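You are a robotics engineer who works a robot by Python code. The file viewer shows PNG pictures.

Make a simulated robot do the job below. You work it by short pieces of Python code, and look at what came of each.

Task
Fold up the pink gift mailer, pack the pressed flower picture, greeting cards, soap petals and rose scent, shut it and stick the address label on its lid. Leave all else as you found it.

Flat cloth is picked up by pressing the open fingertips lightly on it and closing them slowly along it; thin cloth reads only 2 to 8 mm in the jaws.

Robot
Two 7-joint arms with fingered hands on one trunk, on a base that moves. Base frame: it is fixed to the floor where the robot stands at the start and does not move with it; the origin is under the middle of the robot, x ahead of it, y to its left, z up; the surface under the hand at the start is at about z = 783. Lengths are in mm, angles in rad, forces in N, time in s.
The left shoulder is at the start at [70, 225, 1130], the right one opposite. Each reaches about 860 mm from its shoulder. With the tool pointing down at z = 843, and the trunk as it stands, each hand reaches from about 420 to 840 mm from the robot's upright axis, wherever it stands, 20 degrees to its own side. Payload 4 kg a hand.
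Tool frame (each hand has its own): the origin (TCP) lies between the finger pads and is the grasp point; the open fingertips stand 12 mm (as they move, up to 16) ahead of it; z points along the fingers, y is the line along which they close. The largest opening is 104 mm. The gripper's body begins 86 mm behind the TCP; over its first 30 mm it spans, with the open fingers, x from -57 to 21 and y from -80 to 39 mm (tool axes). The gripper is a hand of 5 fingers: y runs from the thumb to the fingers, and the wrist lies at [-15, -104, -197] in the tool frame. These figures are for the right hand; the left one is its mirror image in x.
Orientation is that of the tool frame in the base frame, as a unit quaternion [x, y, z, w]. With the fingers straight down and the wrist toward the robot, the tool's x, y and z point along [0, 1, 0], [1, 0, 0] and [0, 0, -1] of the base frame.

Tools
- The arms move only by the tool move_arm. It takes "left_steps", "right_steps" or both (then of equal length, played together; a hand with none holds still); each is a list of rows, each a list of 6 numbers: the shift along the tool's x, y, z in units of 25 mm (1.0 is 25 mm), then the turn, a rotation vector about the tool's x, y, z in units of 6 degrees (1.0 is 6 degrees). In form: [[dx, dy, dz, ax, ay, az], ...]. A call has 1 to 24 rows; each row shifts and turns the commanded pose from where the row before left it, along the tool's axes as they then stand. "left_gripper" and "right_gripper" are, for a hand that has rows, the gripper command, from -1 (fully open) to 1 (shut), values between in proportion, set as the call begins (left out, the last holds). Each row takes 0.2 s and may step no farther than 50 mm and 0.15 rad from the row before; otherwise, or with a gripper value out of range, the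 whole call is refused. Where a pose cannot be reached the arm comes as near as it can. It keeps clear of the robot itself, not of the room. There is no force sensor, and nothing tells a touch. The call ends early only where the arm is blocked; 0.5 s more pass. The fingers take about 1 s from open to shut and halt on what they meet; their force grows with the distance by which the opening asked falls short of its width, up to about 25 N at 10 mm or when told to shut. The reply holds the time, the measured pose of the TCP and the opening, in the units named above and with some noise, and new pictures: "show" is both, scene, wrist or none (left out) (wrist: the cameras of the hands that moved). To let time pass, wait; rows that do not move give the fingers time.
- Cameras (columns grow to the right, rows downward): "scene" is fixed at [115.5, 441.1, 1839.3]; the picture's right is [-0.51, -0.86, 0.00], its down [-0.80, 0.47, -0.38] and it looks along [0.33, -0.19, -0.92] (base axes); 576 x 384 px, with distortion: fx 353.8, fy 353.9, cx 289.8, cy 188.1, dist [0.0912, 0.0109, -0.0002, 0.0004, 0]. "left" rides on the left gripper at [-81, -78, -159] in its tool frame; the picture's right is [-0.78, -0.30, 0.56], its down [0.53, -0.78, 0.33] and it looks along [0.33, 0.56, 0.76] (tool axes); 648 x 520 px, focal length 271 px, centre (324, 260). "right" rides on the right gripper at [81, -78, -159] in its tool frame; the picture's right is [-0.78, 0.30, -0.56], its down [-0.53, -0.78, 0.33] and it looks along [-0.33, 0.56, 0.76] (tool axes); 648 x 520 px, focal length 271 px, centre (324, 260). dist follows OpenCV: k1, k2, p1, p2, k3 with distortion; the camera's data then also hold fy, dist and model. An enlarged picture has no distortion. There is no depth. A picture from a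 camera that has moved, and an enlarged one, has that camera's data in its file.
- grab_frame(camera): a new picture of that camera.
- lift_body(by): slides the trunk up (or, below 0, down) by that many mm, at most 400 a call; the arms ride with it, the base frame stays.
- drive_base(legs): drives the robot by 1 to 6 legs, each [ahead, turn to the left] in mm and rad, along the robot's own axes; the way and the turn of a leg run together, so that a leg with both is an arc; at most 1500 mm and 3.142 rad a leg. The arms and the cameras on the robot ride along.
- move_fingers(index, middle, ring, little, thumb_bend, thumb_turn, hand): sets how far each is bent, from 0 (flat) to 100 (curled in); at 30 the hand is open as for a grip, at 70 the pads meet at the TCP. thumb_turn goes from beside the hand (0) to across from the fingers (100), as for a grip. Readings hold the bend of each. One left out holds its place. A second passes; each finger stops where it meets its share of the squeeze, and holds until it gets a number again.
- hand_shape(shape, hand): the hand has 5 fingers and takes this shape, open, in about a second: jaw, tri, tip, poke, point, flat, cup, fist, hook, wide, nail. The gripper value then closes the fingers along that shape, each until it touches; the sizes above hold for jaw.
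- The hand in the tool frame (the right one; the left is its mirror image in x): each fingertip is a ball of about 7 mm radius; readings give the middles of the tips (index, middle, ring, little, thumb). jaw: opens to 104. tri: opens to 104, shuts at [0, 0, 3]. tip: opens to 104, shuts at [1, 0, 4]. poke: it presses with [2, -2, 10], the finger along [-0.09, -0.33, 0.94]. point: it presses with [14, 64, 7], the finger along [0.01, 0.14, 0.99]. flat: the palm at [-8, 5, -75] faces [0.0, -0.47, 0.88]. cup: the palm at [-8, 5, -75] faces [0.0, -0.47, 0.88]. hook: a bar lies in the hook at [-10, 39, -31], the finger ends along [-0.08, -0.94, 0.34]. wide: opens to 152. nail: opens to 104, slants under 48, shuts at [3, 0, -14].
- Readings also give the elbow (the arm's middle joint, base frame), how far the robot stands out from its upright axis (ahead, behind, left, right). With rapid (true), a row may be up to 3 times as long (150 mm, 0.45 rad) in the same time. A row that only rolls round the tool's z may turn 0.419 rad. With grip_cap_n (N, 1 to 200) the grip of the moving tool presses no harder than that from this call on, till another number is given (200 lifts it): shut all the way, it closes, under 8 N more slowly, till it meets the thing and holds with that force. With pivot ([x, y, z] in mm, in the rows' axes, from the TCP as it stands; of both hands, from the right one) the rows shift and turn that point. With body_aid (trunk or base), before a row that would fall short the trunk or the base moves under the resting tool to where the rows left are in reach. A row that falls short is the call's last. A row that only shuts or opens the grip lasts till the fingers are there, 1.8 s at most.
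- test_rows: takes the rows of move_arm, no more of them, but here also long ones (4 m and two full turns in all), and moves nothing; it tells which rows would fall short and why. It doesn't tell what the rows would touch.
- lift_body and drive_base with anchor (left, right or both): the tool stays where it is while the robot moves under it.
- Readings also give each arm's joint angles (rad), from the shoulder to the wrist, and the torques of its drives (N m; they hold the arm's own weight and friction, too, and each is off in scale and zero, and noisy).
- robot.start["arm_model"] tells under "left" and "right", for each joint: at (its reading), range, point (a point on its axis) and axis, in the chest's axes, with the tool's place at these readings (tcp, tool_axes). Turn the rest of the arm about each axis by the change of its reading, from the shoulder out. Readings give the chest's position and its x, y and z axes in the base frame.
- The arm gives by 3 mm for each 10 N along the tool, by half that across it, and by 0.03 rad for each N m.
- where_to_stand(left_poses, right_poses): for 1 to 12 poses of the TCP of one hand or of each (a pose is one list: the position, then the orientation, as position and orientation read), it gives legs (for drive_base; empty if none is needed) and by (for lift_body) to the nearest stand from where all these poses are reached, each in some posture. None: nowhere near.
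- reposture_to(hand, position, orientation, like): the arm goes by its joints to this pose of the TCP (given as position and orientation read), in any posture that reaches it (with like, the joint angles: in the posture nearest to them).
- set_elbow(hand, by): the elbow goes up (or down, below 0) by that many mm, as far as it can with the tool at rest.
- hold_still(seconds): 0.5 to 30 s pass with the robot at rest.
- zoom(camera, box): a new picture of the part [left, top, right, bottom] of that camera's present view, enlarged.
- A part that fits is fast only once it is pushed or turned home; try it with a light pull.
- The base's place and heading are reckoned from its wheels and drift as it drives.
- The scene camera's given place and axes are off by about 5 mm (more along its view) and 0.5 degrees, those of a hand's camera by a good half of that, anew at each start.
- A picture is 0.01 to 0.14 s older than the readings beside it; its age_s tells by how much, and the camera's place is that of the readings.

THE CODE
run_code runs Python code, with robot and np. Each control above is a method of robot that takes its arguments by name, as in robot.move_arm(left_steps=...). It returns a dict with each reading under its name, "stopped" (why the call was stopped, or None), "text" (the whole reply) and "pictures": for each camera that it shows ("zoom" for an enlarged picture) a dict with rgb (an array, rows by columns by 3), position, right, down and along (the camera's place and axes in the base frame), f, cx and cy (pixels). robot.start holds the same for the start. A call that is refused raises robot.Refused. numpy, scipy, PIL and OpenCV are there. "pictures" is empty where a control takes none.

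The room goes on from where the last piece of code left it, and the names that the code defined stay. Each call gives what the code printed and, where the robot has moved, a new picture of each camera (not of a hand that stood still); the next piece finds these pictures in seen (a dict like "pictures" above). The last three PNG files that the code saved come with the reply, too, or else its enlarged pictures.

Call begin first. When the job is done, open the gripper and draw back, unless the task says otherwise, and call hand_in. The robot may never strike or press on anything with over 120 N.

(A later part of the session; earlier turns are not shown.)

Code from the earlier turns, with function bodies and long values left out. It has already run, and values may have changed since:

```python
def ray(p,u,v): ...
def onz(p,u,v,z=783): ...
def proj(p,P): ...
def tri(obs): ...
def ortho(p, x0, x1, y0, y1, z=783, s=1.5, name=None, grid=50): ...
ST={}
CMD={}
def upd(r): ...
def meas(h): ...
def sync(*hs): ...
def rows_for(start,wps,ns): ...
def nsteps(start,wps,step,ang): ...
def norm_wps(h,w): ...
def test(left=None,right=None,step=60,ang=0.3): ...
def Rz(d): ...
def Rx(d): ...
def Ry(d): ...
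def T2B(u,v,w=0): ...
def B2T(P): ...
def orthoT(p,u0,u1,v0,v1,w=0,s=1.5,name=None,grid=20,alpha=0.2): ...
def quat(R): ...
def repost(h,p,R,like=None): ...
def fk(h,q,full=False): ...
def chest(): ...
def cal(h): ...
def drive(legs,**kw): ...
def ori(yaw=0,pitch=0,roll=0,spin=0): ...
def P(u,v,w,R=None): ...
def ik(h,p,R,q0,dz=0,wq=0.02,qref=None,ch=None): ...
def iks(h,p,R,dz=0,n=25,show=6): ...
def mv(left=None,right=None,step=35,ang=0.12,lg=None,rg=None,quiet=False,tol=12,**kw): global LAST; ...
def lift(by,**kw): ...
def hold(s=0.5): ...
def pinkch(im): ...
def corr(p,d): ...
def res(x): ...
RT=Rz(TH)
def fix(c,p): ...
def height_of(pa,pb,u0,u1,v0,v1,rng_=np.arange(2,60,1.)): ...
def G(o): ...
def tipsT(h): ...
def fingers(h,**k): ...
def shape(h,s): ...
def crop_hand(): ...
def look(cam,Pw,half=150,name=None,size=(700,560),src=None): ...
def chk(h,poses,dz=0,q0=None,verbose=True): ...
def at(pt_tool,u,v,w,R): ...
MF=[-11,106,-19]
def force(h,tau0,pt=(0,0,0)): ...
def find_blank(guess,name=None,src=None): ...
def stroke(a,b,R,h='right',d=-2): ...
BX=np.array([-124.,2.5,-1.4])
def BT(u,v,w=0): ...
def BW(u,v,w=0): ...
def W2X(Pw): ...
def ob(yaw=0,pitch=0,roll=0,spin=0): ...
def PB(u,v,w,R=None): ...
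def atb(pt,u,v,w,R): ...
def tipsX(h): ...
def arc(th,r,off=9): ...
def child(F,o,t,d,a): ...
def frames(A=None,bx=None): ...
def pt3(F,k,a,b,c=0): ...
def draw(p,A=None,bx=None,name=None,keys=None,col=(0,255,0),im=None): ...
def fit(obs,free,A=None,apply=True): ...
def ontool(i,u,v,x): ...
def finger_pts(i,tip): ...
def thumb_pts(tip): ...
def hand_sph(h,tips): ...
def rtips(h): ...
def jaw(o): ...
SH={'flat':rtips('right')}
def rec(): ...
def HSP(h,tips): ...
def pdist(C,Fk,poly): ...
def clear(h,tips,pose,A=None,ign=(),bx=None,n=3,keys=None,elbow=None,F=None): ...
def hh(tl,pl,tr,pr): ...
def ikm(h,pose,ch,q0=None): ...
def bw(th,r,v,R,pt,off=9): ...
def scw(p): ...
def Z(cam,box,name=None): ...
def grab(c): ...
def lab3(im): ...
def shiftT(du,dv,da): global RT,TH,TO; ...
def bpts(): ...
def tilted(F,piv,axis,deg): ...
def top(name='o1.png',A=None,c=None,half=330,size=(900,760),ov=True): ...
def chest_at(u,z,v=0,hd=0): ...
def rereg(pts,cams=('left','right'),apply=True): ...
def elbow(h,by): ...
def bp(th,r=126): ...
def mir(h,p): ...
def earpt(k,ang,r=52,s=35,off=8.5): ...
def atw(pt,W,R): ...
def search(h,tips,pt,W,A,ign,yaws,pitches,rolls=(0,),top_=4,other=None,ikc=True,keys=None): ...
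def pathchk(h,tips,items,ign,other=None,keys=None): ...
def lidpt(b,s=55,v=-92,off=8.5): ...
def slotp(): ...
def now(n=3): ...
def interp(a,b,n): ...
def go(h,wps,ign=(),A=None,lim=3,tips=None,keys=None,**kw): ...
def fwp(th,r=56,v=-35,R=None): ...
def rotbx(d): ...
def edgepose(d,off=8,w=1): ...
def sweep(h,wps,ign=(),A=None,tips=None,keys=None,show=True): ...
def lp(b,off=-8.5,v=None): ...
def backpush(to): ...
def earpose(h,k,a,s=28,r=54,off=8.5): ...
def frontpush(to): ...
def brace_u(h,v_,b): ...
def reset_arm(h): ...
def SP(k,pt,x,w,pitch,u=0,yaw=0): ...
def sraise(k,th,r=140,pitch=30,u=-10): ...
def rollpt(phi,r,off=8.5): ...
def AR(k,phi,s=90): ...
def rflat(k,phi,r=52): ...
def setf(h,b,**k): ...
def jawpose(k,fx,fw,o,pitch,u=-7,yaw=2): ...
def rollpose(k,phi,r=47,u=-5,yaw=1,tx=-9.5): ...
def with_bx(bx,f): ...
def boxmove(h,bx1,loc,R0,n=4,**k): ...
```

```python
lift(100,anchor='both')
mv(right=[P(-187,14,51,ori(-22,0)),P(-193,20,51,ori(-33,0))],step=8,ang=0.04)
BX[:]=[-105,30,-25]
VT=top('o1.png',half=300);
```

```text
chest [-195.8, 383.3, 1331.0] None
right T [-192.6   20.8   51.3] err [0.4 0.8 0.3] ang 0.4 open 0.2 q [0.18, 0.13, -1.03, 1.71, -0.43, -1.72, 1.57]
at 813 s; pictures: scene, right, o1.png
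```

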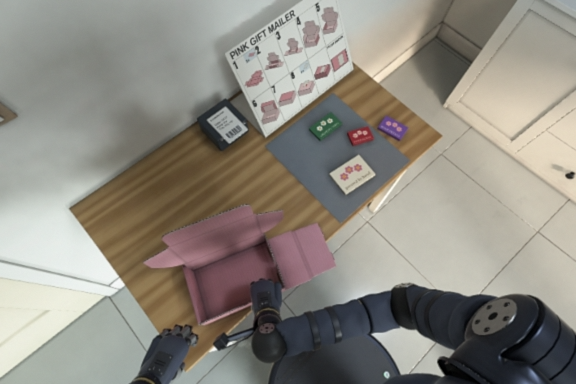

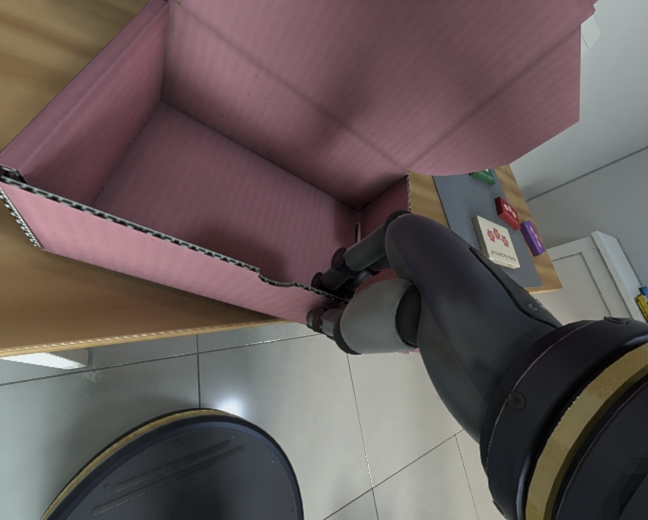

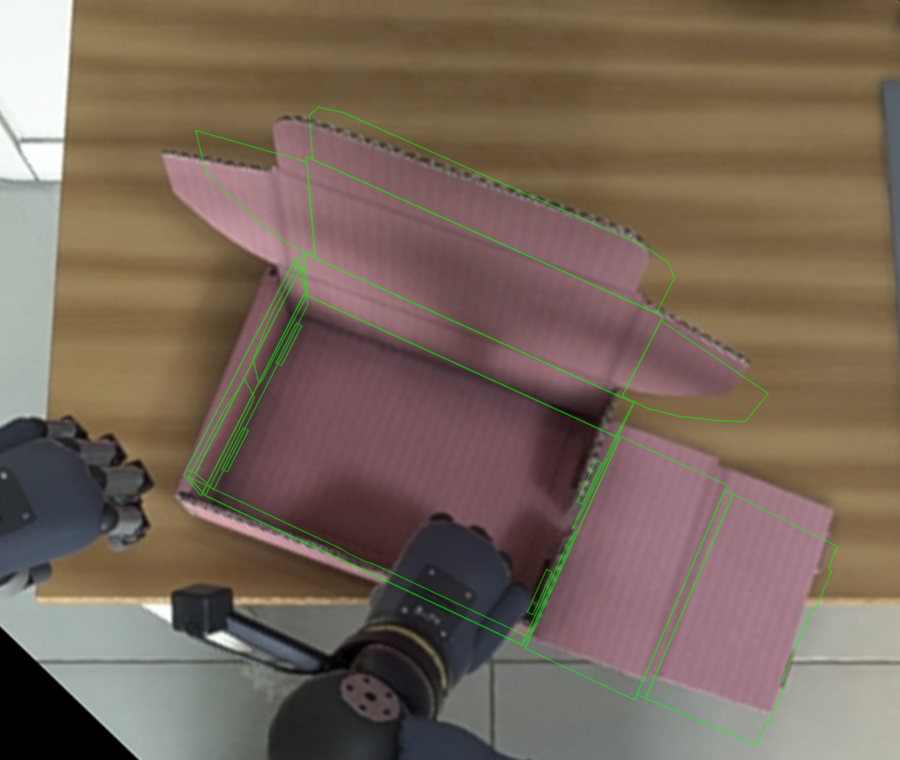

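```python
mv(right=P(-193,20,52,ori(-26,0)),rg=G(40),grip_cap_n=200); hold(0.6)
mv(right=[P(-193,20,115,ori(-22,0)),P(-250,-60,150,ori(10,0))],step=20)
VT=top('o1.png',half=300,ov=False);
```

```text
right T [-194.1   19.6   52.3] err [-1.1 -0.4  0.3] ang 0.2 open 3.9 q [0.21, 0.18, -1.07, 1.75, -0.38, -1.67, 1.51]
right T [-251.4  -59.1  150.6] err [-1.4  0.9  0.6] ang 0.3 open 41.1 q [0.19, 0.7, -1.06, 2.38, -0.06, -1.49, 1.08]
at 817 s; pictures: scene, right, o1.png
```

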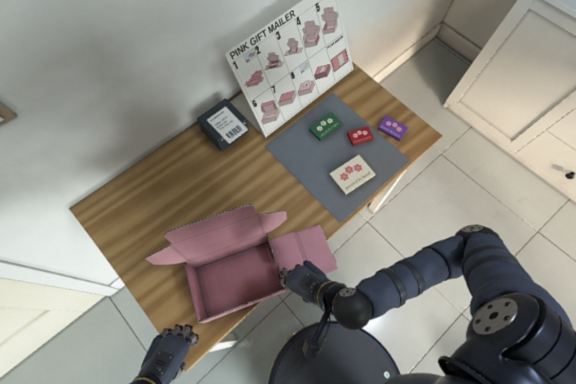

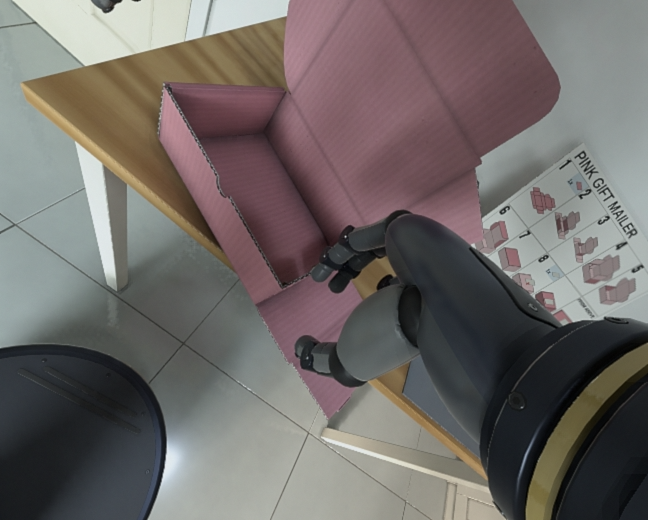

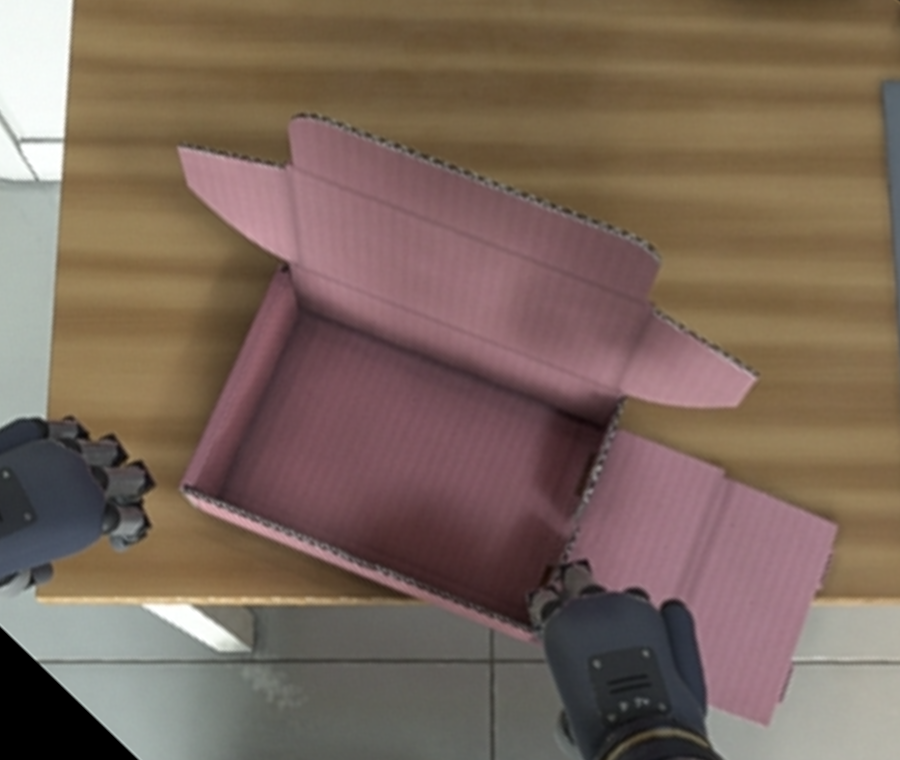

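```python
fit([(VT,199,508,'base',-76.7,118.5),(VT,725,470,'sr',78,78),(VT,838,525,'s2r',76.5,71),(VT,769,726,'s2r',76.5,-71),(VT,292,166,'lid',150,107),(VT,651,302,'lid',150,-107),(VT,178,147,'dl',70.5,122),(VT,759,377,'dr',70.5,122)],['U','V','Y','b','dl','dr'])
top('o1.png',half=300)
c,C=chest()
for dz in (0,-50,-100,-150):
    ch=(c+[0,0,dz],C)
    print(dz,[round(ikm('right',po,ch)[0],2) for po in (sraise('r',0,u=-35),sraise('r',45),sraise('r',90),rflat('r',45),rflat('r',95),rollpose('r',110)[0],SP('r',(0,0,0),4,20,0,u=-10))],round(ikm('left',PB(-5,25,7.5,ob(-55,0)),ch)[0],2))
for u in (-50,-35,-20):
    po=sraise('r',0,u=u); print(u,B2T(po[0]).round(),clear('right',SH['flat'],po,ign=[('middle','s2r'),('index','s2r'),('ring','s2r')]))
```

```text
{'U': -107.1, 'V': 31.8, 'Y': -21.6, 'b': 85.5, 'dl': 2.2, 'dr': 5.8} res [ 1.3  0.8 -1.1 -0.8 -1.1 -1.  -0.9  0.5 -2.8 -1.9  4.   1.7 -2.5 -1.1  2.7  1.3]
0 [np.float64(0.93), np.float64(1.04), np.float64(0.77), np.float64(0.79), np.float64(0.66), np.float64(0.76), np.float64(0.89)] 0.61
-50 [np.float64(1.11), np.float64(0.85), np.float64(0.61), np.float64(0.63), np.float64(0.52), np.float64(0.62), np.float64(0.74)] 0.68
-100 [np.float64(1.04), np.float64(0.69), np.float64(0.46), np.float64(0.49), np.float64(0.41), np.float64(0.5), np.float64(0.61)] 0.73
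-150 [np.float64(0.85), np.float64(0.54), np.float64(0.33), np.float64(0.37), np.float64(0.31), np.float64(0.4), np.float64(0.5)] 0.76
-50 [-299. -256.  -77.] [(15, 'little2', 's2r'), (28, 'little2', 'table'), (49, 'middle2', 's1r')]
-35 [-285. -262.  -77.] [(14, 'little2', 'table'), (15, 'little2', 's2r'), (49, 'middle2', 's1r')]
-20 [-271. -267.  -77.] [(0, 'little2', 'table'), (14, 'little2', 's2r'), (49, 'middle2', 's1r')]
at 817 s; pictures: o1.png
```

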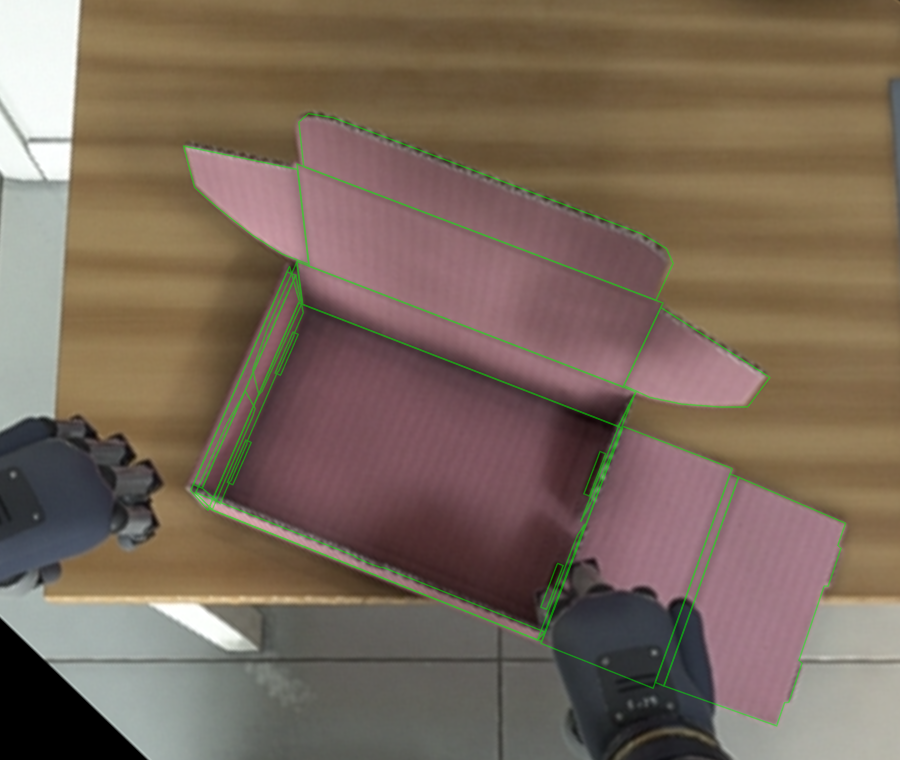

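```python
p0=sraise('r',0,u=-40)
def off(po,du=0,dv=0,dw=0): return (po[0]+RT@Rz(BX[2])@np.array([du,dv,dw],float),po[1])
go('right',[off(p0,0,-20,200),off(p0,0,-70,120)])
shape('right','flat'); hold(1.2); print(ST['right_fingertips'])
go('right',[off(p0,0,-70,-14),off(p0,0,0,-14)])
shape('left','jaw')
go('left',[PB(-25,60,130,ob(-55,0)),PB(-5,25,100,ob(-55,0))],lg=G(6),tips=jaw(20))
go('left',[PB(-5,25,20,ob(-55,0))],ign=[('','base'),('','table')])
top('o1.png',half=330);
```

```text
right [((60, 'index2', 'f'), -136.59, 233), ((105, 'index2', 's2r'), -113.2, 449)]
Traceback (most recent call last):
  File "code143", line 3, in <module>
    go('right',[off(p0,0,-20,200),off(p0,0,-70,120)])
    ~~^^^^^^^^^^^^^^^^^^^^^^^^^^^^^^^^^^^^^^^^^^^^^^^
  File "code77", line 17, in go
    if sweep(h,wps,ign,A,tips,keys)<lim: raise RuntimeError('too close, not moved')
                                         ^^^^^^^^^^^^^^^^^^^^^^^^^^^^^^^^^^^^^^^^^^
RuntimeError: too close, not moved
at 817 s; pictures: none, as the robot has not moved
```

```python
print(ST['right_joint angles'], robot.start['arm_model']['right']['range'])
for a in ((0,-20,200),(0,-70,120),(0,-70,-14),(0,0,-14)):
    po=off(p0,*a); r=ikm('right',po,chest()); print(a,B2T(po[0]).round(),round(r[0],2),np.round(r[1],2))
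sweep('right',[P(-260,-250,130,ori(10,5)),P(-290,-340,80,ori(40,20)),off(p0,0,-70,80),off(p0,0,-70,-14),off(p0,0,0,-14)])
sweep('right',[P(-200,-200,150,ori(30,5)),P(-230,-300,100,ori(50,20)),off(p0,0,-70,80),off(p0,0,-70,-14),off(p0,0,0,-14)])
```

```text
[0.187, 0.705, -1.056, 2.382, -0.065, -1.491, 1.079] [[-1.15192, 2.96706], [-0.40143, 2.56563], [-2.56563, 2.56563], [0.03491, 2.51327], [-2.86234, 2.86234], [-2.00713, 2.00713], [-3.00197, 3.00197]]
(0, -20, 200) [-297. -279.  123.] 0.71 [-0.1  1.5 -1.1  1.8  0.4  0.8  0.3]
(0, -70, 120) [-316. -325.   43.] 1.0 [-0.1  1.3 -1.1  1.4  0.3  0.9  0.3]
(0, -70, -14) [-316. -325.  -91.] 0.6 [ 0.   0.8 -1.   0.6 -0.1  1.2  0.4]
(0, 0, -14) [-290. -260.  -91.] 0.84 [ 0.   0.8 -1.1  0.9  0.   1.   0.4]
right [((60, 'index2', 'f'), 0.09, 224), ((104, 'middle2', 'table'), -44.33, 423), ((92, 'middle2', 'table'), -68.47, 500), ((84, 'little0', 'table'), -94.96, 509), ((42, 'middle0', 's2r'), -80.4, 467)]
right [((55, 'middle0', 'dr'), 0.13, 226), ((67, 'middle0', 'dr'), 0.32, 358), ((75, 'middle2', 'table'), 0.63, 453), ((84, 'little0', 'table'), 0.6, 509), ((42, 'middle0', 's2r'), 0.7, 467)]
at 817 s; pictures: none, as the robot has not moved
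```

```python
go('right',[P(-200,-200,150,ori(30,5)),P(-230,-300,100,ori(50,20)),off(p0,0,-70,80)])
shape('right','flat'); hold(1.2); print(ST['right_fingertips'])
go('right',[off(p0,0,-70,-14),off(p0,0,0,-14)])
shape('left','jaw')
go('left',[PB(-25,60,130,ob(-55,0)),PB(-5,25,100,ob(-55,0))],lg=G(6),tips=jaw(20))
go('left',[PB(-5,25,20,ob(-55,0))],ign=[('','base'),('','table')])
top('o1.png',half=330);
```

```text
right [((55, 'middle0', 'dr'), 0.13, 226), ((67, 'middle0', 'dr'), 0.32, 358), ((75, 'middle2', 'table'), 0.63, 453)]
right T [-316.2 -324.     3.3] err [-0.7  1.   0.8] ang 0.4 open 41.1 q [-0.52, 0.91, -0.2, 1.25, -0.51, 1.04, 0.79]
[[12.0, 96.5, -23.3], [-11.0, 106.2, -19.6], [-32.4, 98.2, -24.9], [-54.7, 76.4, -36.0], [40.4, 57.1, -47.8]]
right [((39, 'middle2', 's2r'), 0.6, 455), ((11, 'middle1', 's2r'), 0.7, 413)]
right T [-292.5 -257.   -90.6] err [-2.7  2.9  0.9] ang 0.5 open 0.1 q [-0.2, 0.65, -0.4, 0.9, -0.64, 1.05, 0.7]
left [((45, 'thumb2', 'f'), 0.54, 321), ((35, 'little0', 'lid'), 0.84, 278)]
left T [-103.7   57.6  104.1] err [-1.2  0.7  4.1] ang 0.4 open 6.9 q [0.77, 0.44, -1.21, 1.51, 1.18, -0.91, -0.53]
left [((31, 'little0', 'lid'), 0.75, 255)]
left T [-103.9   56.8   22.2] err [-1.4 -0.1  2.2] ang 0.2 open 6.9 q [0.69, 0.36, -1.22, 1.26, 1.22, -0.78, -0.73]
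at 829 s; pictures: scene, right, left, o1.png
```

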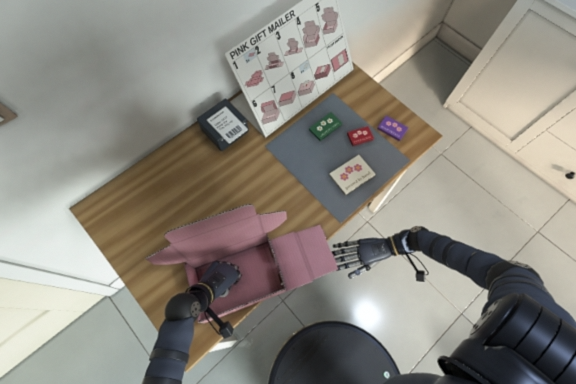

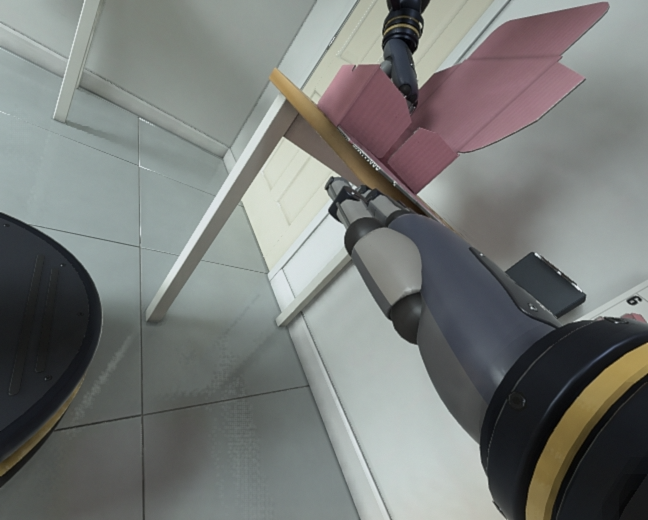

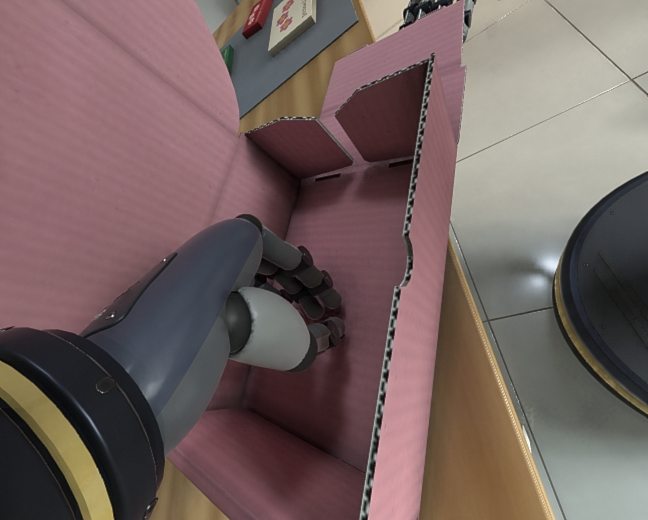

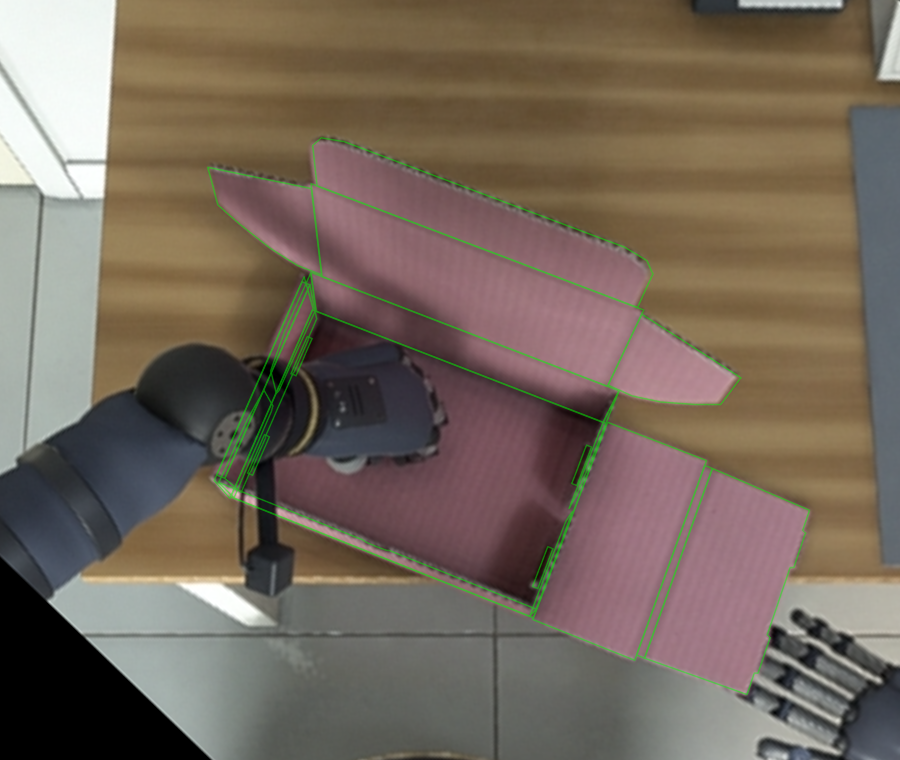

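```python
hold(0.5); tau0=np.array(ST['left_joint torques'])
mv(left=PB(-5,25,7.0,ob(-55,0)),step=5); hold(0.5); print(force('left',tau0).round(1), tipsX('left').round().tolist())
pathchk('right',SH['flat'],[(sraise('r',th,u=float(np.interp(th,[0,10,40],[-40,-40,-12]))),{'sr':th}) for th in (0,10,20,30,45,60,75,90)],ign=[('middle','s2r'),('index','s2r'),('ring','s2r')],other=(jaw(6),CMD['left']))
mv(right=[sraise('r',th,u=float(np.interp(th,[0,10,40],[-40,-40,-12]))) for th in (0,10,20,30,45)],step=10)
top('o1.png',A={'sr':45},half=300);
```

```text
left T [-101.5   57.1   14.7] err [1.  0.2 7.7] ang 0.5 open 7.3 q [0.68, 0.34, -1.22, 1.22, 1.23, -0.77, -0.77]
[  2.2  -3.  -12.1] [[-2.0, 15.0, 11.0], [11.0, 23.0, 12.0], [26.0, 32.0, 14.0], [38.0, 40.0, 27.0], [-11.0, 35.0, 13.0]]
{'sr': 0} ik 0.0 0.92 [(15, 'little2', 's2r'), (19, 'little2', 'table')] (249, 'index0', 'middle2')
{'sr': 10} ik 0.0 0.85 [(18, 'little2', 's2r'), (23, 'little2', 'table')] (245, 'index0', 'middle2')
{'sr': 20} ik 0.0 0.81 [(22, 'little2', 's2r'), (35, 'little2', 'table')] (238, 'index0', 'middle2')
{'sr': 30} ik 0.0 0.79 [(26, 'little2', 's2r'), (49, 'middle2', 's1r')] (226, 'index0', 'middle2')
{'sr': 45} ik 0.0 0.78 [(31, 'little2', 's2r'), (49, 'middle2', 's1r')] (205, 'index0', 'middle2')
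{'sr': 60} ik 0.0 0.79 [(37, 'little2', 's2r'), (50, 'middle2', 's1r')] (180, 'index0', 'middle2')
{'sr': 75} ik 0.0 0.82 [(41, 'little2', 's2r'), (50, 'middle2', 's1r')] (152, 'index0', 'middle2')
{'sr': 90} ik 0.0 0.77 [(42, 'little2', 's2r'), (46, 'little2', 'dr')] (121, 'index0', 'middle2')
right T [-253.6 -237.9   24. ] err [-2.6  0.2 -0.2] ang 0.5 open 0.1 q [-0.39, 0.9, -0.32, 1.49, -0.62, 0.76, 0.99]
at 835 s; pictures: scene, right, left, o1.png
```

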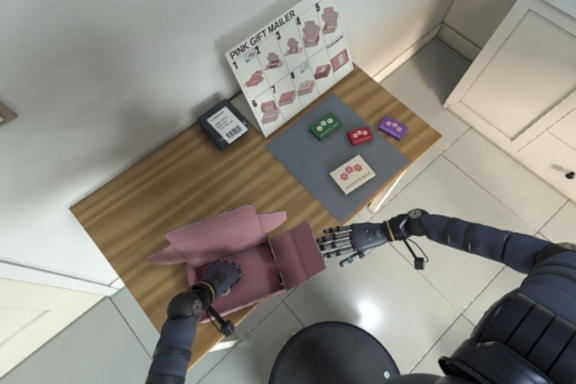

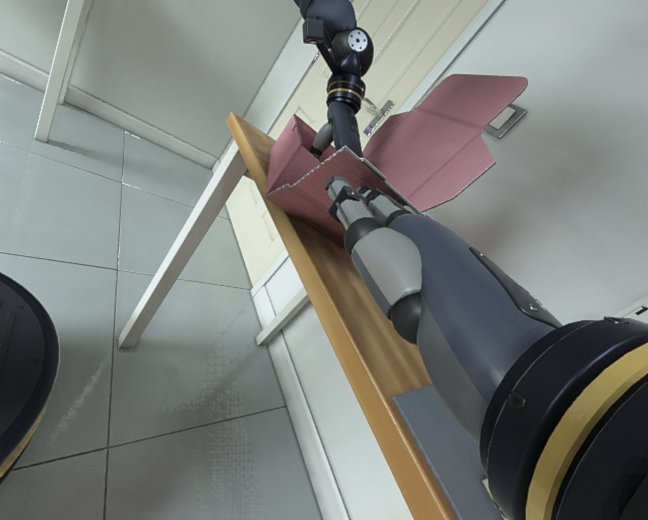

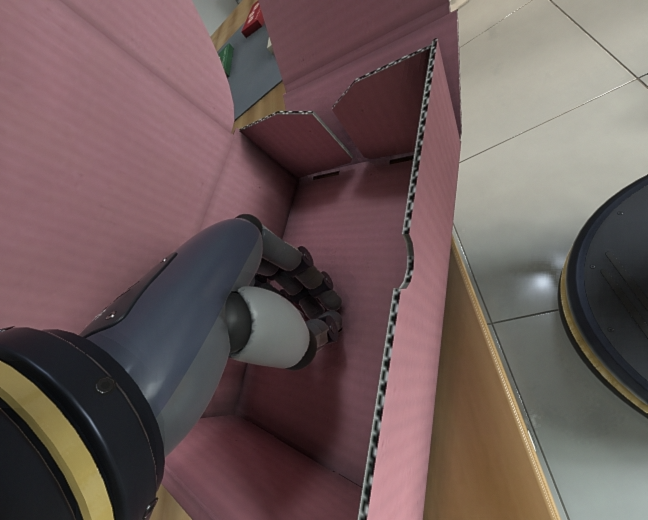

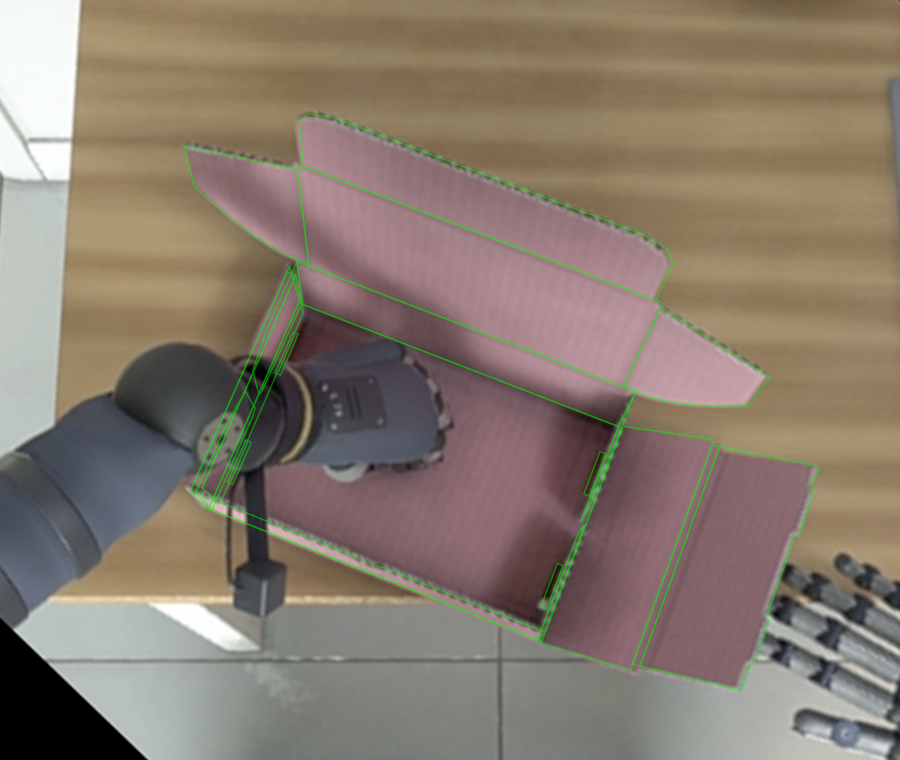

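```python
mv(right=[sraise('r',th,u=-10) for th in (55,65,75,85,90)],step=12)
pathchk('right',SH['flat'],[(rflat('r',ph),AR('r',ph)) for ph in (0,15,30,45,60,80,95)],ign=[('middle','s2r'),('index','s2r'),('ring','s2r')],other=(jaw(6),CMD['left']))
mv(right=[rflat('r',ph) for ph in (10,20,30,45)],step=8)
top('o1.png',A=AR('r',45),half=260);
look('left',BW(0,-100,70),130,'o2.png');
```

```text
right T [-214.3 -149.4   72.1] err [-0.8 -0.2  0.6] ang 0.4 open 0.1 q [-0.21, 0.95, -0.54, 1.75, -0.74, 0.45, 1.25]
{'sr': 90, 's1r': 0.0, 's2r': 0.0} ik 0.0 0.84 [(38, 'little2', 's2r'), (39, 'little2', 'dr')] (119, 'index0', 'middle2')
{'sr': 90, 's1r': 7.5, 's2r': 7.5} ik 0.0 0.81 [(36, 'little2', 's2r'), (41, 'little2', 'dr')] (106, 'index0', 'middle2')
{'sr': 90, 's1r': 15.0, 's2r': 15.0} ik 0.0 0.79 [(33, 'little2', 's2r'), (42, 'index2', 's1r')] (92, 'index0', 'middle2')
{'sr': 90, 's1r': 22.5, 's2r': 22.5} ik 0.0 0.79 [(28, 'little2', 's2r'), (37, 'little2', 's1r')] (77, 'index0', 'middle2')
{'sr': 90, 's1r': 30.0, 's2r': 30.0} ik 0.0 0.73 [(24, 'little2', 's2r'), (31, 'little2', 's1r')] (63, 'index0', 'middle2')
{'sr': 90, 's1r': 40.0, 's2r': 40.0} ik 0.0 0.53 [(17, 'little2', 's2r'), (23, 'little2', 's1r')] (48, 'index0', 'middle2')
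{'sr': 90, 's1r': 47.5, 's2r': 47.5} ik 0.0 0.33 [(11, 'little2', 's2r'), (17, 'little2', 's1r')] (42, 'index0', 'middle2')
right T [-192.7 -119.8   66.3] err [-0.   0.4  1. ] ang 0.7 open 0.1 q [0.07, 0.96, -0.81, 1.72, -0.93, 0.41, 1.48]
at 841 s; pictures: scene, right, o1.png, o2.png
```

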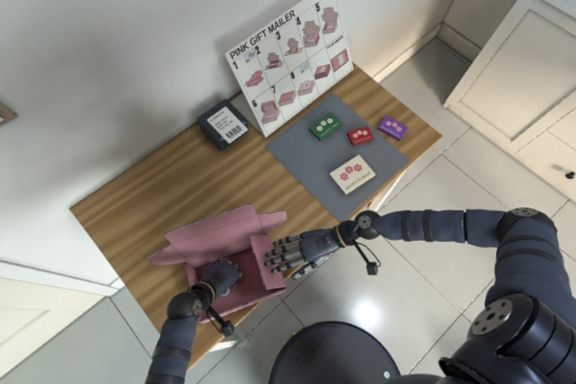

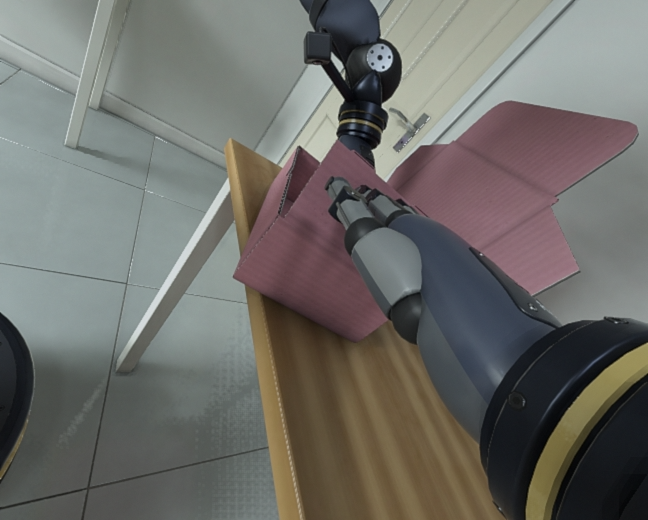

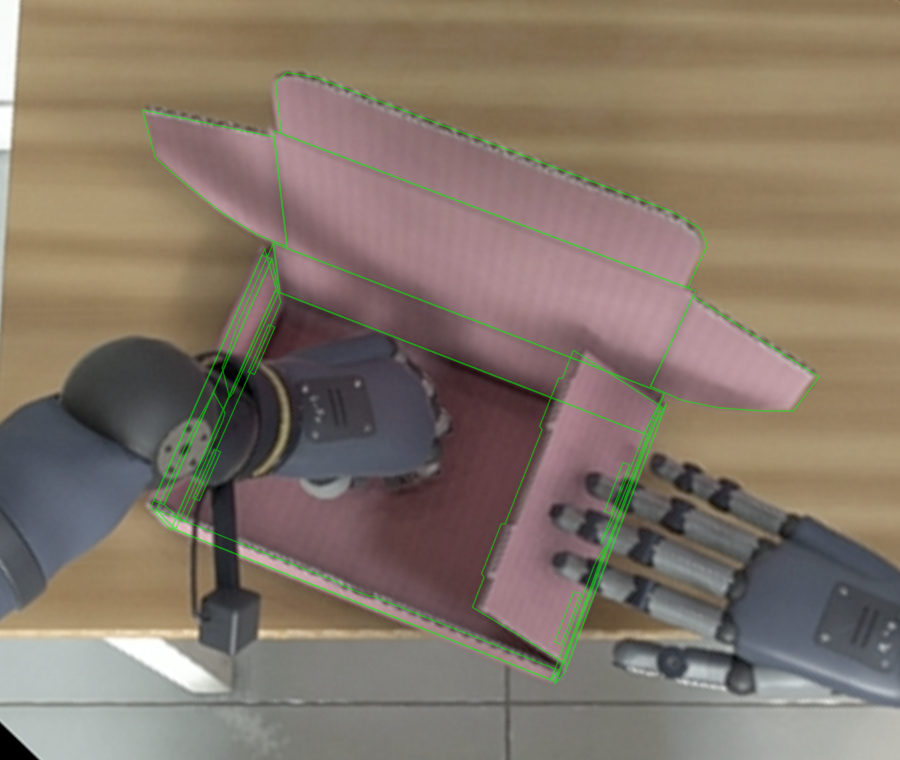

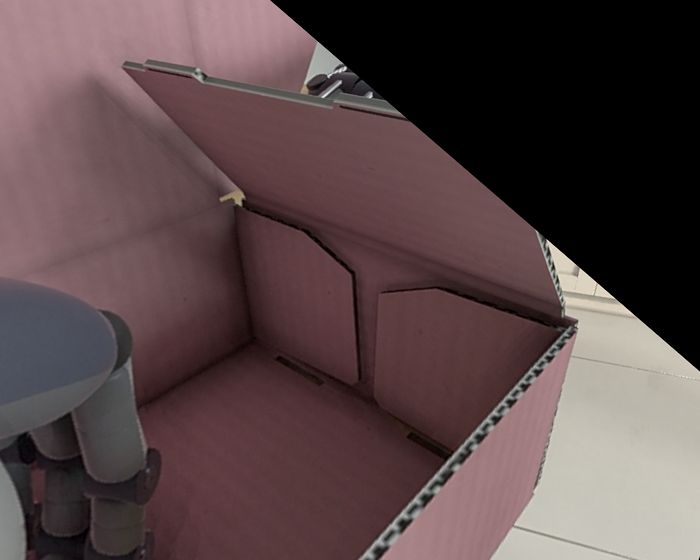

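```python
mv(right=[rflat('r',ph) for ph in (55,65,75,82)],step=8)
top('o1.png',A=AR('r',82),half=220,ov=False);
look('left',BW(-50,-80,75),80,'o2.png');
look('right',BW(-70,-80,75),80,'o3.png');
```

```text
right T [-192.7 -112.6   64.1] err [-2.3  0.   1.2] ang 0.7 open 0.1 q [0.59, 1.04, -1.41, 1.84, -1.86, 0.27, 2.64]
at 842 s; pictures: scene, right, left, o1.png, o2.png, o3.png
```

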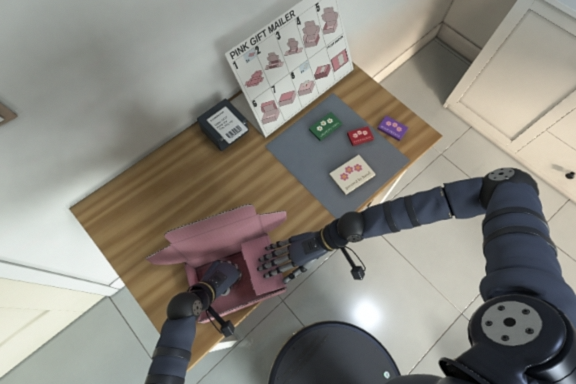

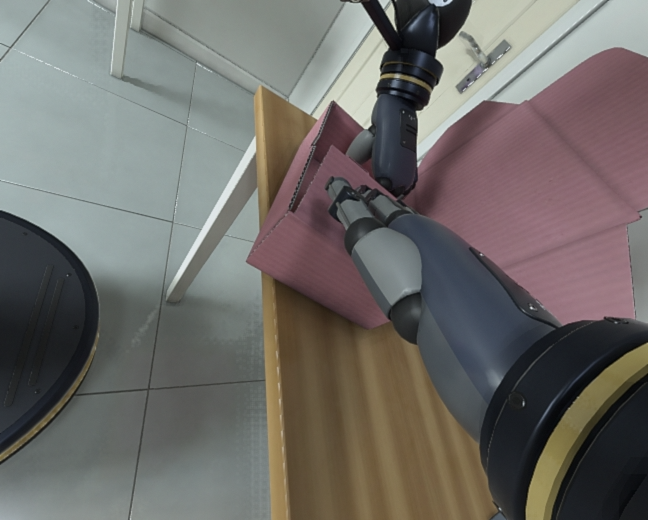

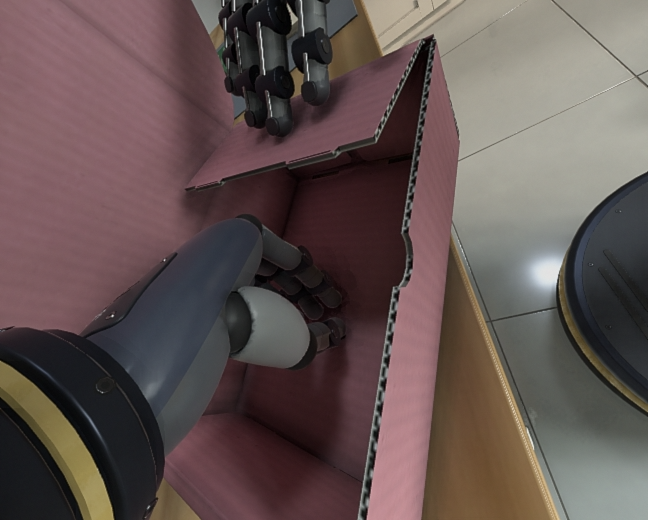

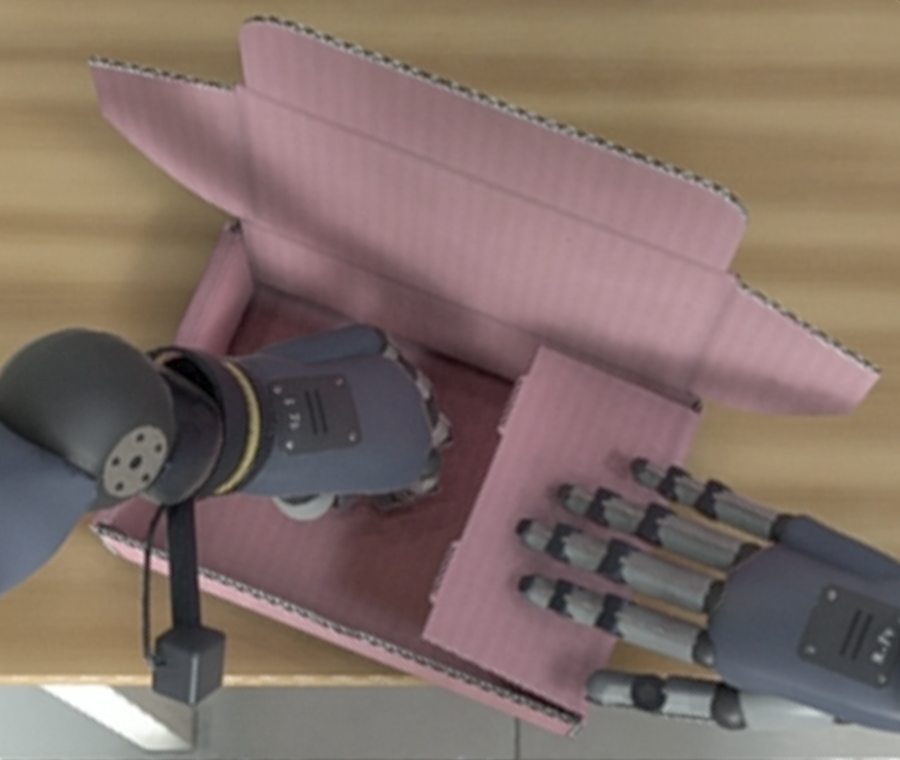

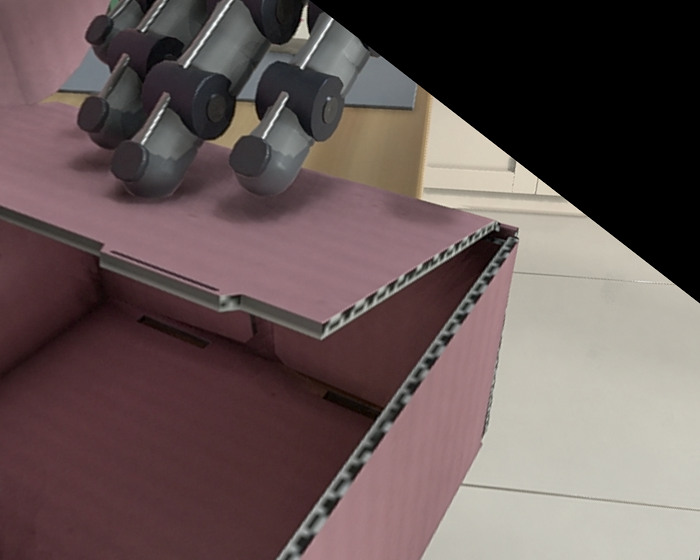

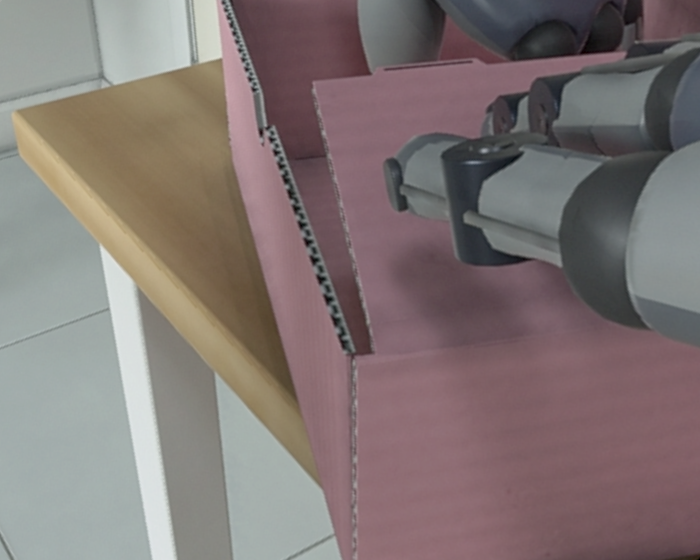

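```python
def ikpath(h,poses,ch=None):
    q=np.array(ST[h+'_joint angles'])
    for po in poses:
        q,e,m,el=ik(h,*po,q,qref=q,**({} if ch is None else {'ch':ch})); print(np.round(q,2).tolist(),round(e,1),round(m,2))
ps=[rflat('r',90),rflat('r',95),jawpose('r',52,83,104,16),jawpose('r',52,83,58,16)]+[rollpose('r',p)[0] for p in (110,130,150,165)]+[SP('r',(0,0,0),4,20,0,u=-10),SP('r',(0,0,0),4,120,0,u=-10)]
ikpath('right',ps)
print(ST['right_elbow'],ST['chest position'])
```

```text
[0.59, 1.01, -1.38, 1.84, -1.98, 0.38, 2.75] 0.0 0.25
[0.6, 1.0, -1.36, 1.85, -2.03, 0.43, 2.81] 0.0 0.19
[0.53, 0.95, -1.3, 1.77, -1.62, 0.28, 2.36] 0.0 0.64
[0.54, 0.9, -1.28, 1.77, -1.77, 0.31, 2.52] 0.0 0.49
[0.57, 0.86, -1.28, 1.75, -1.85, 0.38, 2.58] 0.0 0.42
[0.57, 0.82, -1.27, 1.73, -2.0, 0.49, 2.72] 0.0 0.28
[0.58, 0.8, -1.27, 1.71, -2.07, 0.57, 2.79] 0.0 0.21
[0.59, 0.79, -1.28, 1.7, -2.1, 0.6, 2.81] 0.0 0.19
[0.59, 0.76, -1.3, 1.62, -2.03, 0.57, 2.71] 0.0 0.29
[0.69, 0.88, -1.24, 1.9, -2.04, 0.76, 2.89] 0.0 0.11
[102.8, -52.2, 1180.3] [-198.4, 382.3, 1331.8]
at 842 s; pictures: none, as the robot has not moved
```

```python
x,w=rollpt(93,52)
mv(right=SP('r',MF,x,w,7,u=-8,yaw=3),step=6)
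fingers('right',thumb_bend=30,thumb_turn=40); hold(0.7); print(tipsX('right').round().tolist())
fingers('right',thumb_bend=30,thumb_turn=100); hold(1.0); print(ST['right_bend'],tipsX('right').round().tolist())
for b,pitch in ((6,8),(12,9),(18,11),(24,13),(30,16)):
    setf('right',b); hold(0.5); t=np.array(ST['right_fingertips'])
    x,w=rollpt(95,50)
    mv(right=SP('r',t[1],x,w,pitch,u=-7,yaw=2),step=10,ang=0.05)
    print(b,tipsX('right').round().tolist())
look('left',BW(0,-100,70),130,'o2.png');
```

```text
right T [-191.6 -111.4   58.7] err [-1.5  0.3  1.6] ang 0.9 open 0.1 q [0.57, 1.01, -1.38, 1.83, -1.97, 0.34, 2.73]
[[-32.0, -71.0, 95.0], [-9.0, -64.0, 93.0], [12.0, -73.0, 96.0], [33.0, -97.0, 103.0], [-113.0, -214.0, 83.0]]
[0.0, 1.0, 0.0, 0.0, 30.0, 98.0] [[-32.0, -71.0, 95.0], [-10.0, -64.0, 92.0], [12.0, -73.0, 95.0], [33.0, -97.0, 103.0], [-30.0, -223.0, 48.0]]
right T [-187.2 -108.4   62. ] err [-0.9 -0.   0.3] ang 0.4 open 137.9 q [0.6, 1.01, -1.39, 1.83, -1.91, 0.34, 2.68]
6 [[-31.0, -72.0, 94.0], [-9.0, -67.0, 86.0], [13.0, -73.0, 93.0], [33.0, -95.0, 104.0], [-26.0, -219.0, 51.0]]
right T [-183.3 -100.6   66.8] err [-1.4  0.7 -0.6] ang 0.3 open 128.7 q [0.61, 1.0, -1.38, 1.83, -1.89, 0.34, 2.66]
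12 [[-28.0, -71.0, 91.0], [-9.0, -66.0, 84.0], [12.0, -72.0, 92.0], [33.0, -89.0, 106.0], [-25.0, -210.0, 54.0]]
right T [-179.1  -94.1   70.4] err [-0.5 -1.4 -0.1] ang 0.3 open 118.5 q [0.61, 0.99, -1.39, 1.82, -1.83, 0.31, 2.62]
18 [[-27.0, -72.0, 88.0], [-7.0, -67.0, 85.0], [12.0, -70.0, 92.0], [31.0, -86.0, 106.0], [-23.0, -202.0, 56.0]]
right T [-176.8  -85.2   73.7] err [-2.1  0.2 -0.3] ang 0.3 open 110.8 q [0.61, 0.98, -1.39, 1.82, -1.8, 0.28, 2.58]
24 [[-27.0, -70.0, 89.0], [-8.0, -65.0, 85.0], [10.0, -70.0, 91.0], [29.0, -81.0, 108.0], [-23.0, -191.0, 59.0]]
right T [-173.1  -77.    73.1] err [-0.9  0.2 -0.3] ang 0.4 open 103.3 q [0.62, 0.97, -1.42, 1.79, -1.62, 0.21, 2.4]
30 [[-26.0, -69.0, 87.0], [-7.0, -66.0, 85.0], [9.0, -69.0, 90.0], [27.0, -80.0, 106.0], [-23.0, -181.0, 55.0]]
at 859 s; pictures: scene, right, o2.png
```

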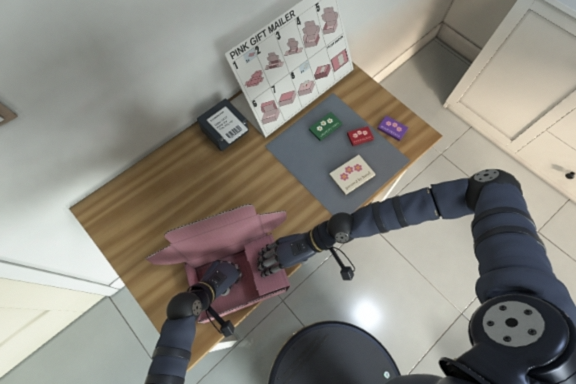

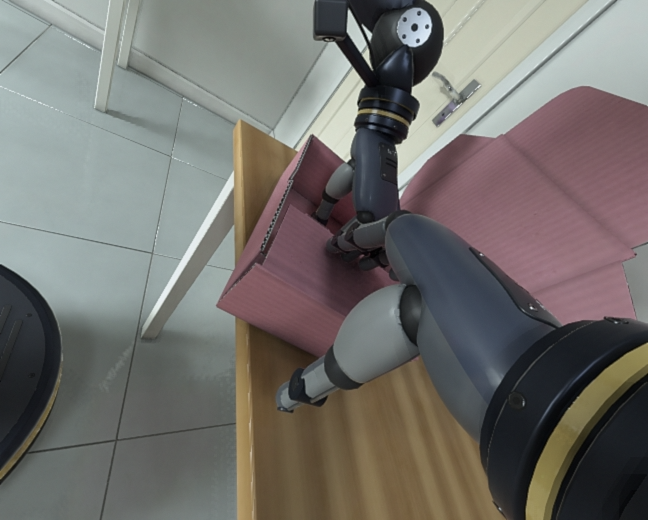

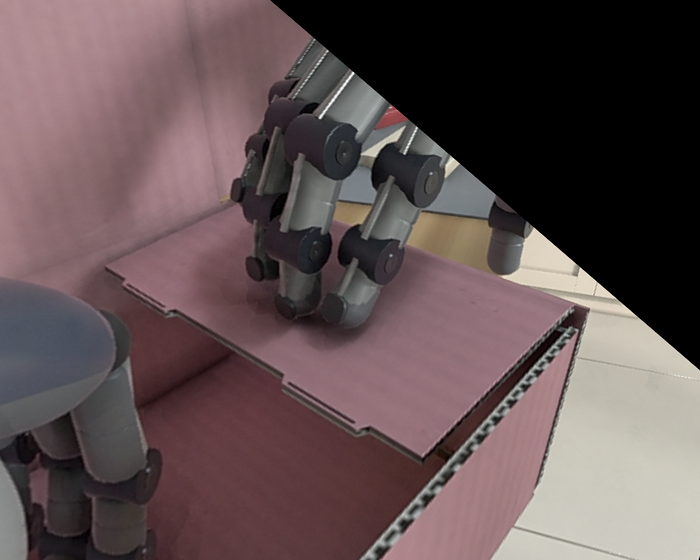

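```python
shape('right','jaw'); hold(0.5)
fx,fw=rollpt(102,47)
for o,p in ((88,16),(72,16),(58,16)):
    mv(right=jawpose('r',fx,fw,o,p),rg=G(o),step=10,ang=0.05,quiet=True); hold(0.5)
print(tipsX('right').round().tolist())
for phi in (110,120,130,140,150,158):
    po,o=rollpose('r',phi,r=47 if phi<145 else 50)
    mv(right=po,rg=G(o),step=6,ang=0.04,quiet=True)
    print(phi,round(o),ST['right_opening'],tipsX('right').round().tolist(),np.round(ST['right_joint angles'],2).tolist())
look('right',BW(0,-120,50),130,'o1.png')
look('left',BW(0,-100,30),110,'o2.png');
```

```text
[[-25.0, -66.0, 80.0], [-8.0, -66.0, 81.0], [8.0, -67.0, 85.0], [23.0, -72.0, 94.0], [-21.0, -138.0, 61.0]]
110 48 40.8 [[-23.0, -75.0, 74.0], [-6.0, -71.0, 75.0], [10.0, -78.0, 77.0], [25.0, -77.0, 89.0], [-19.0, -122.0, 64.0]] [0.64, 0.88, -1.39, 1.76, -1.86, 0.32, 2.65]
120 46 45.6 [[-22.0, -68.0, 66.0], [-5.0, -68.0, 66.0], [11.0, -70.0, 70.0], [27.0, -69.0, 82.0], [-17.0, -128.0, 56.0]] [0.64, 0.86, -1.37, 1.75, -1.95, 0.38, 2.73]
130 42 43.2 [[-24.0, -71.0, 57.0], [-6.0, -70.0, 58.0], [10.0, -73.0, 61.0], [26.0, -72.0, 73.0], [-18.0, -127.0, 52.0]] [0.63, 0.84, -1.36, 1.74, -2.02, 0.44, 2.79]
140 37 37.8 [[-21.0, -76.0, 51.0], [-5.0, -76.0, 51.0], [11.0, -77.0, 55.0], [27.0, -76.0, 68.0], [-16.0, -128.0, 48.0]] [0.62, 0.82, -1.33, 1.73, -2.05, 0.5, 2.81]
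150 33 31.2 [[-21.0, -80.0, 42.0], [-4.0, -81.0, 42.0], [12.0, -82.0, 47.0], [28.0, -85.0, 58.0], [-16.0, -123.0, 42.0]] [0.61, 0.8, -1.33, 1.72, -2.09, 0.54, 2.84]
158 27 29.3 [[-22.0, -87.0, 41.0], [-5.0, -87.0, 40.0], [11.0, -87.0, 44.0], [27.0, -89.0, 56.0], [-16.0, -123.0, 41.0]] [0.59, 0.79, -1.29, 1.71, -2.11, 0.58, 2.83]
at 870 s; pictures: scene, right, o1.png, o2.png
```

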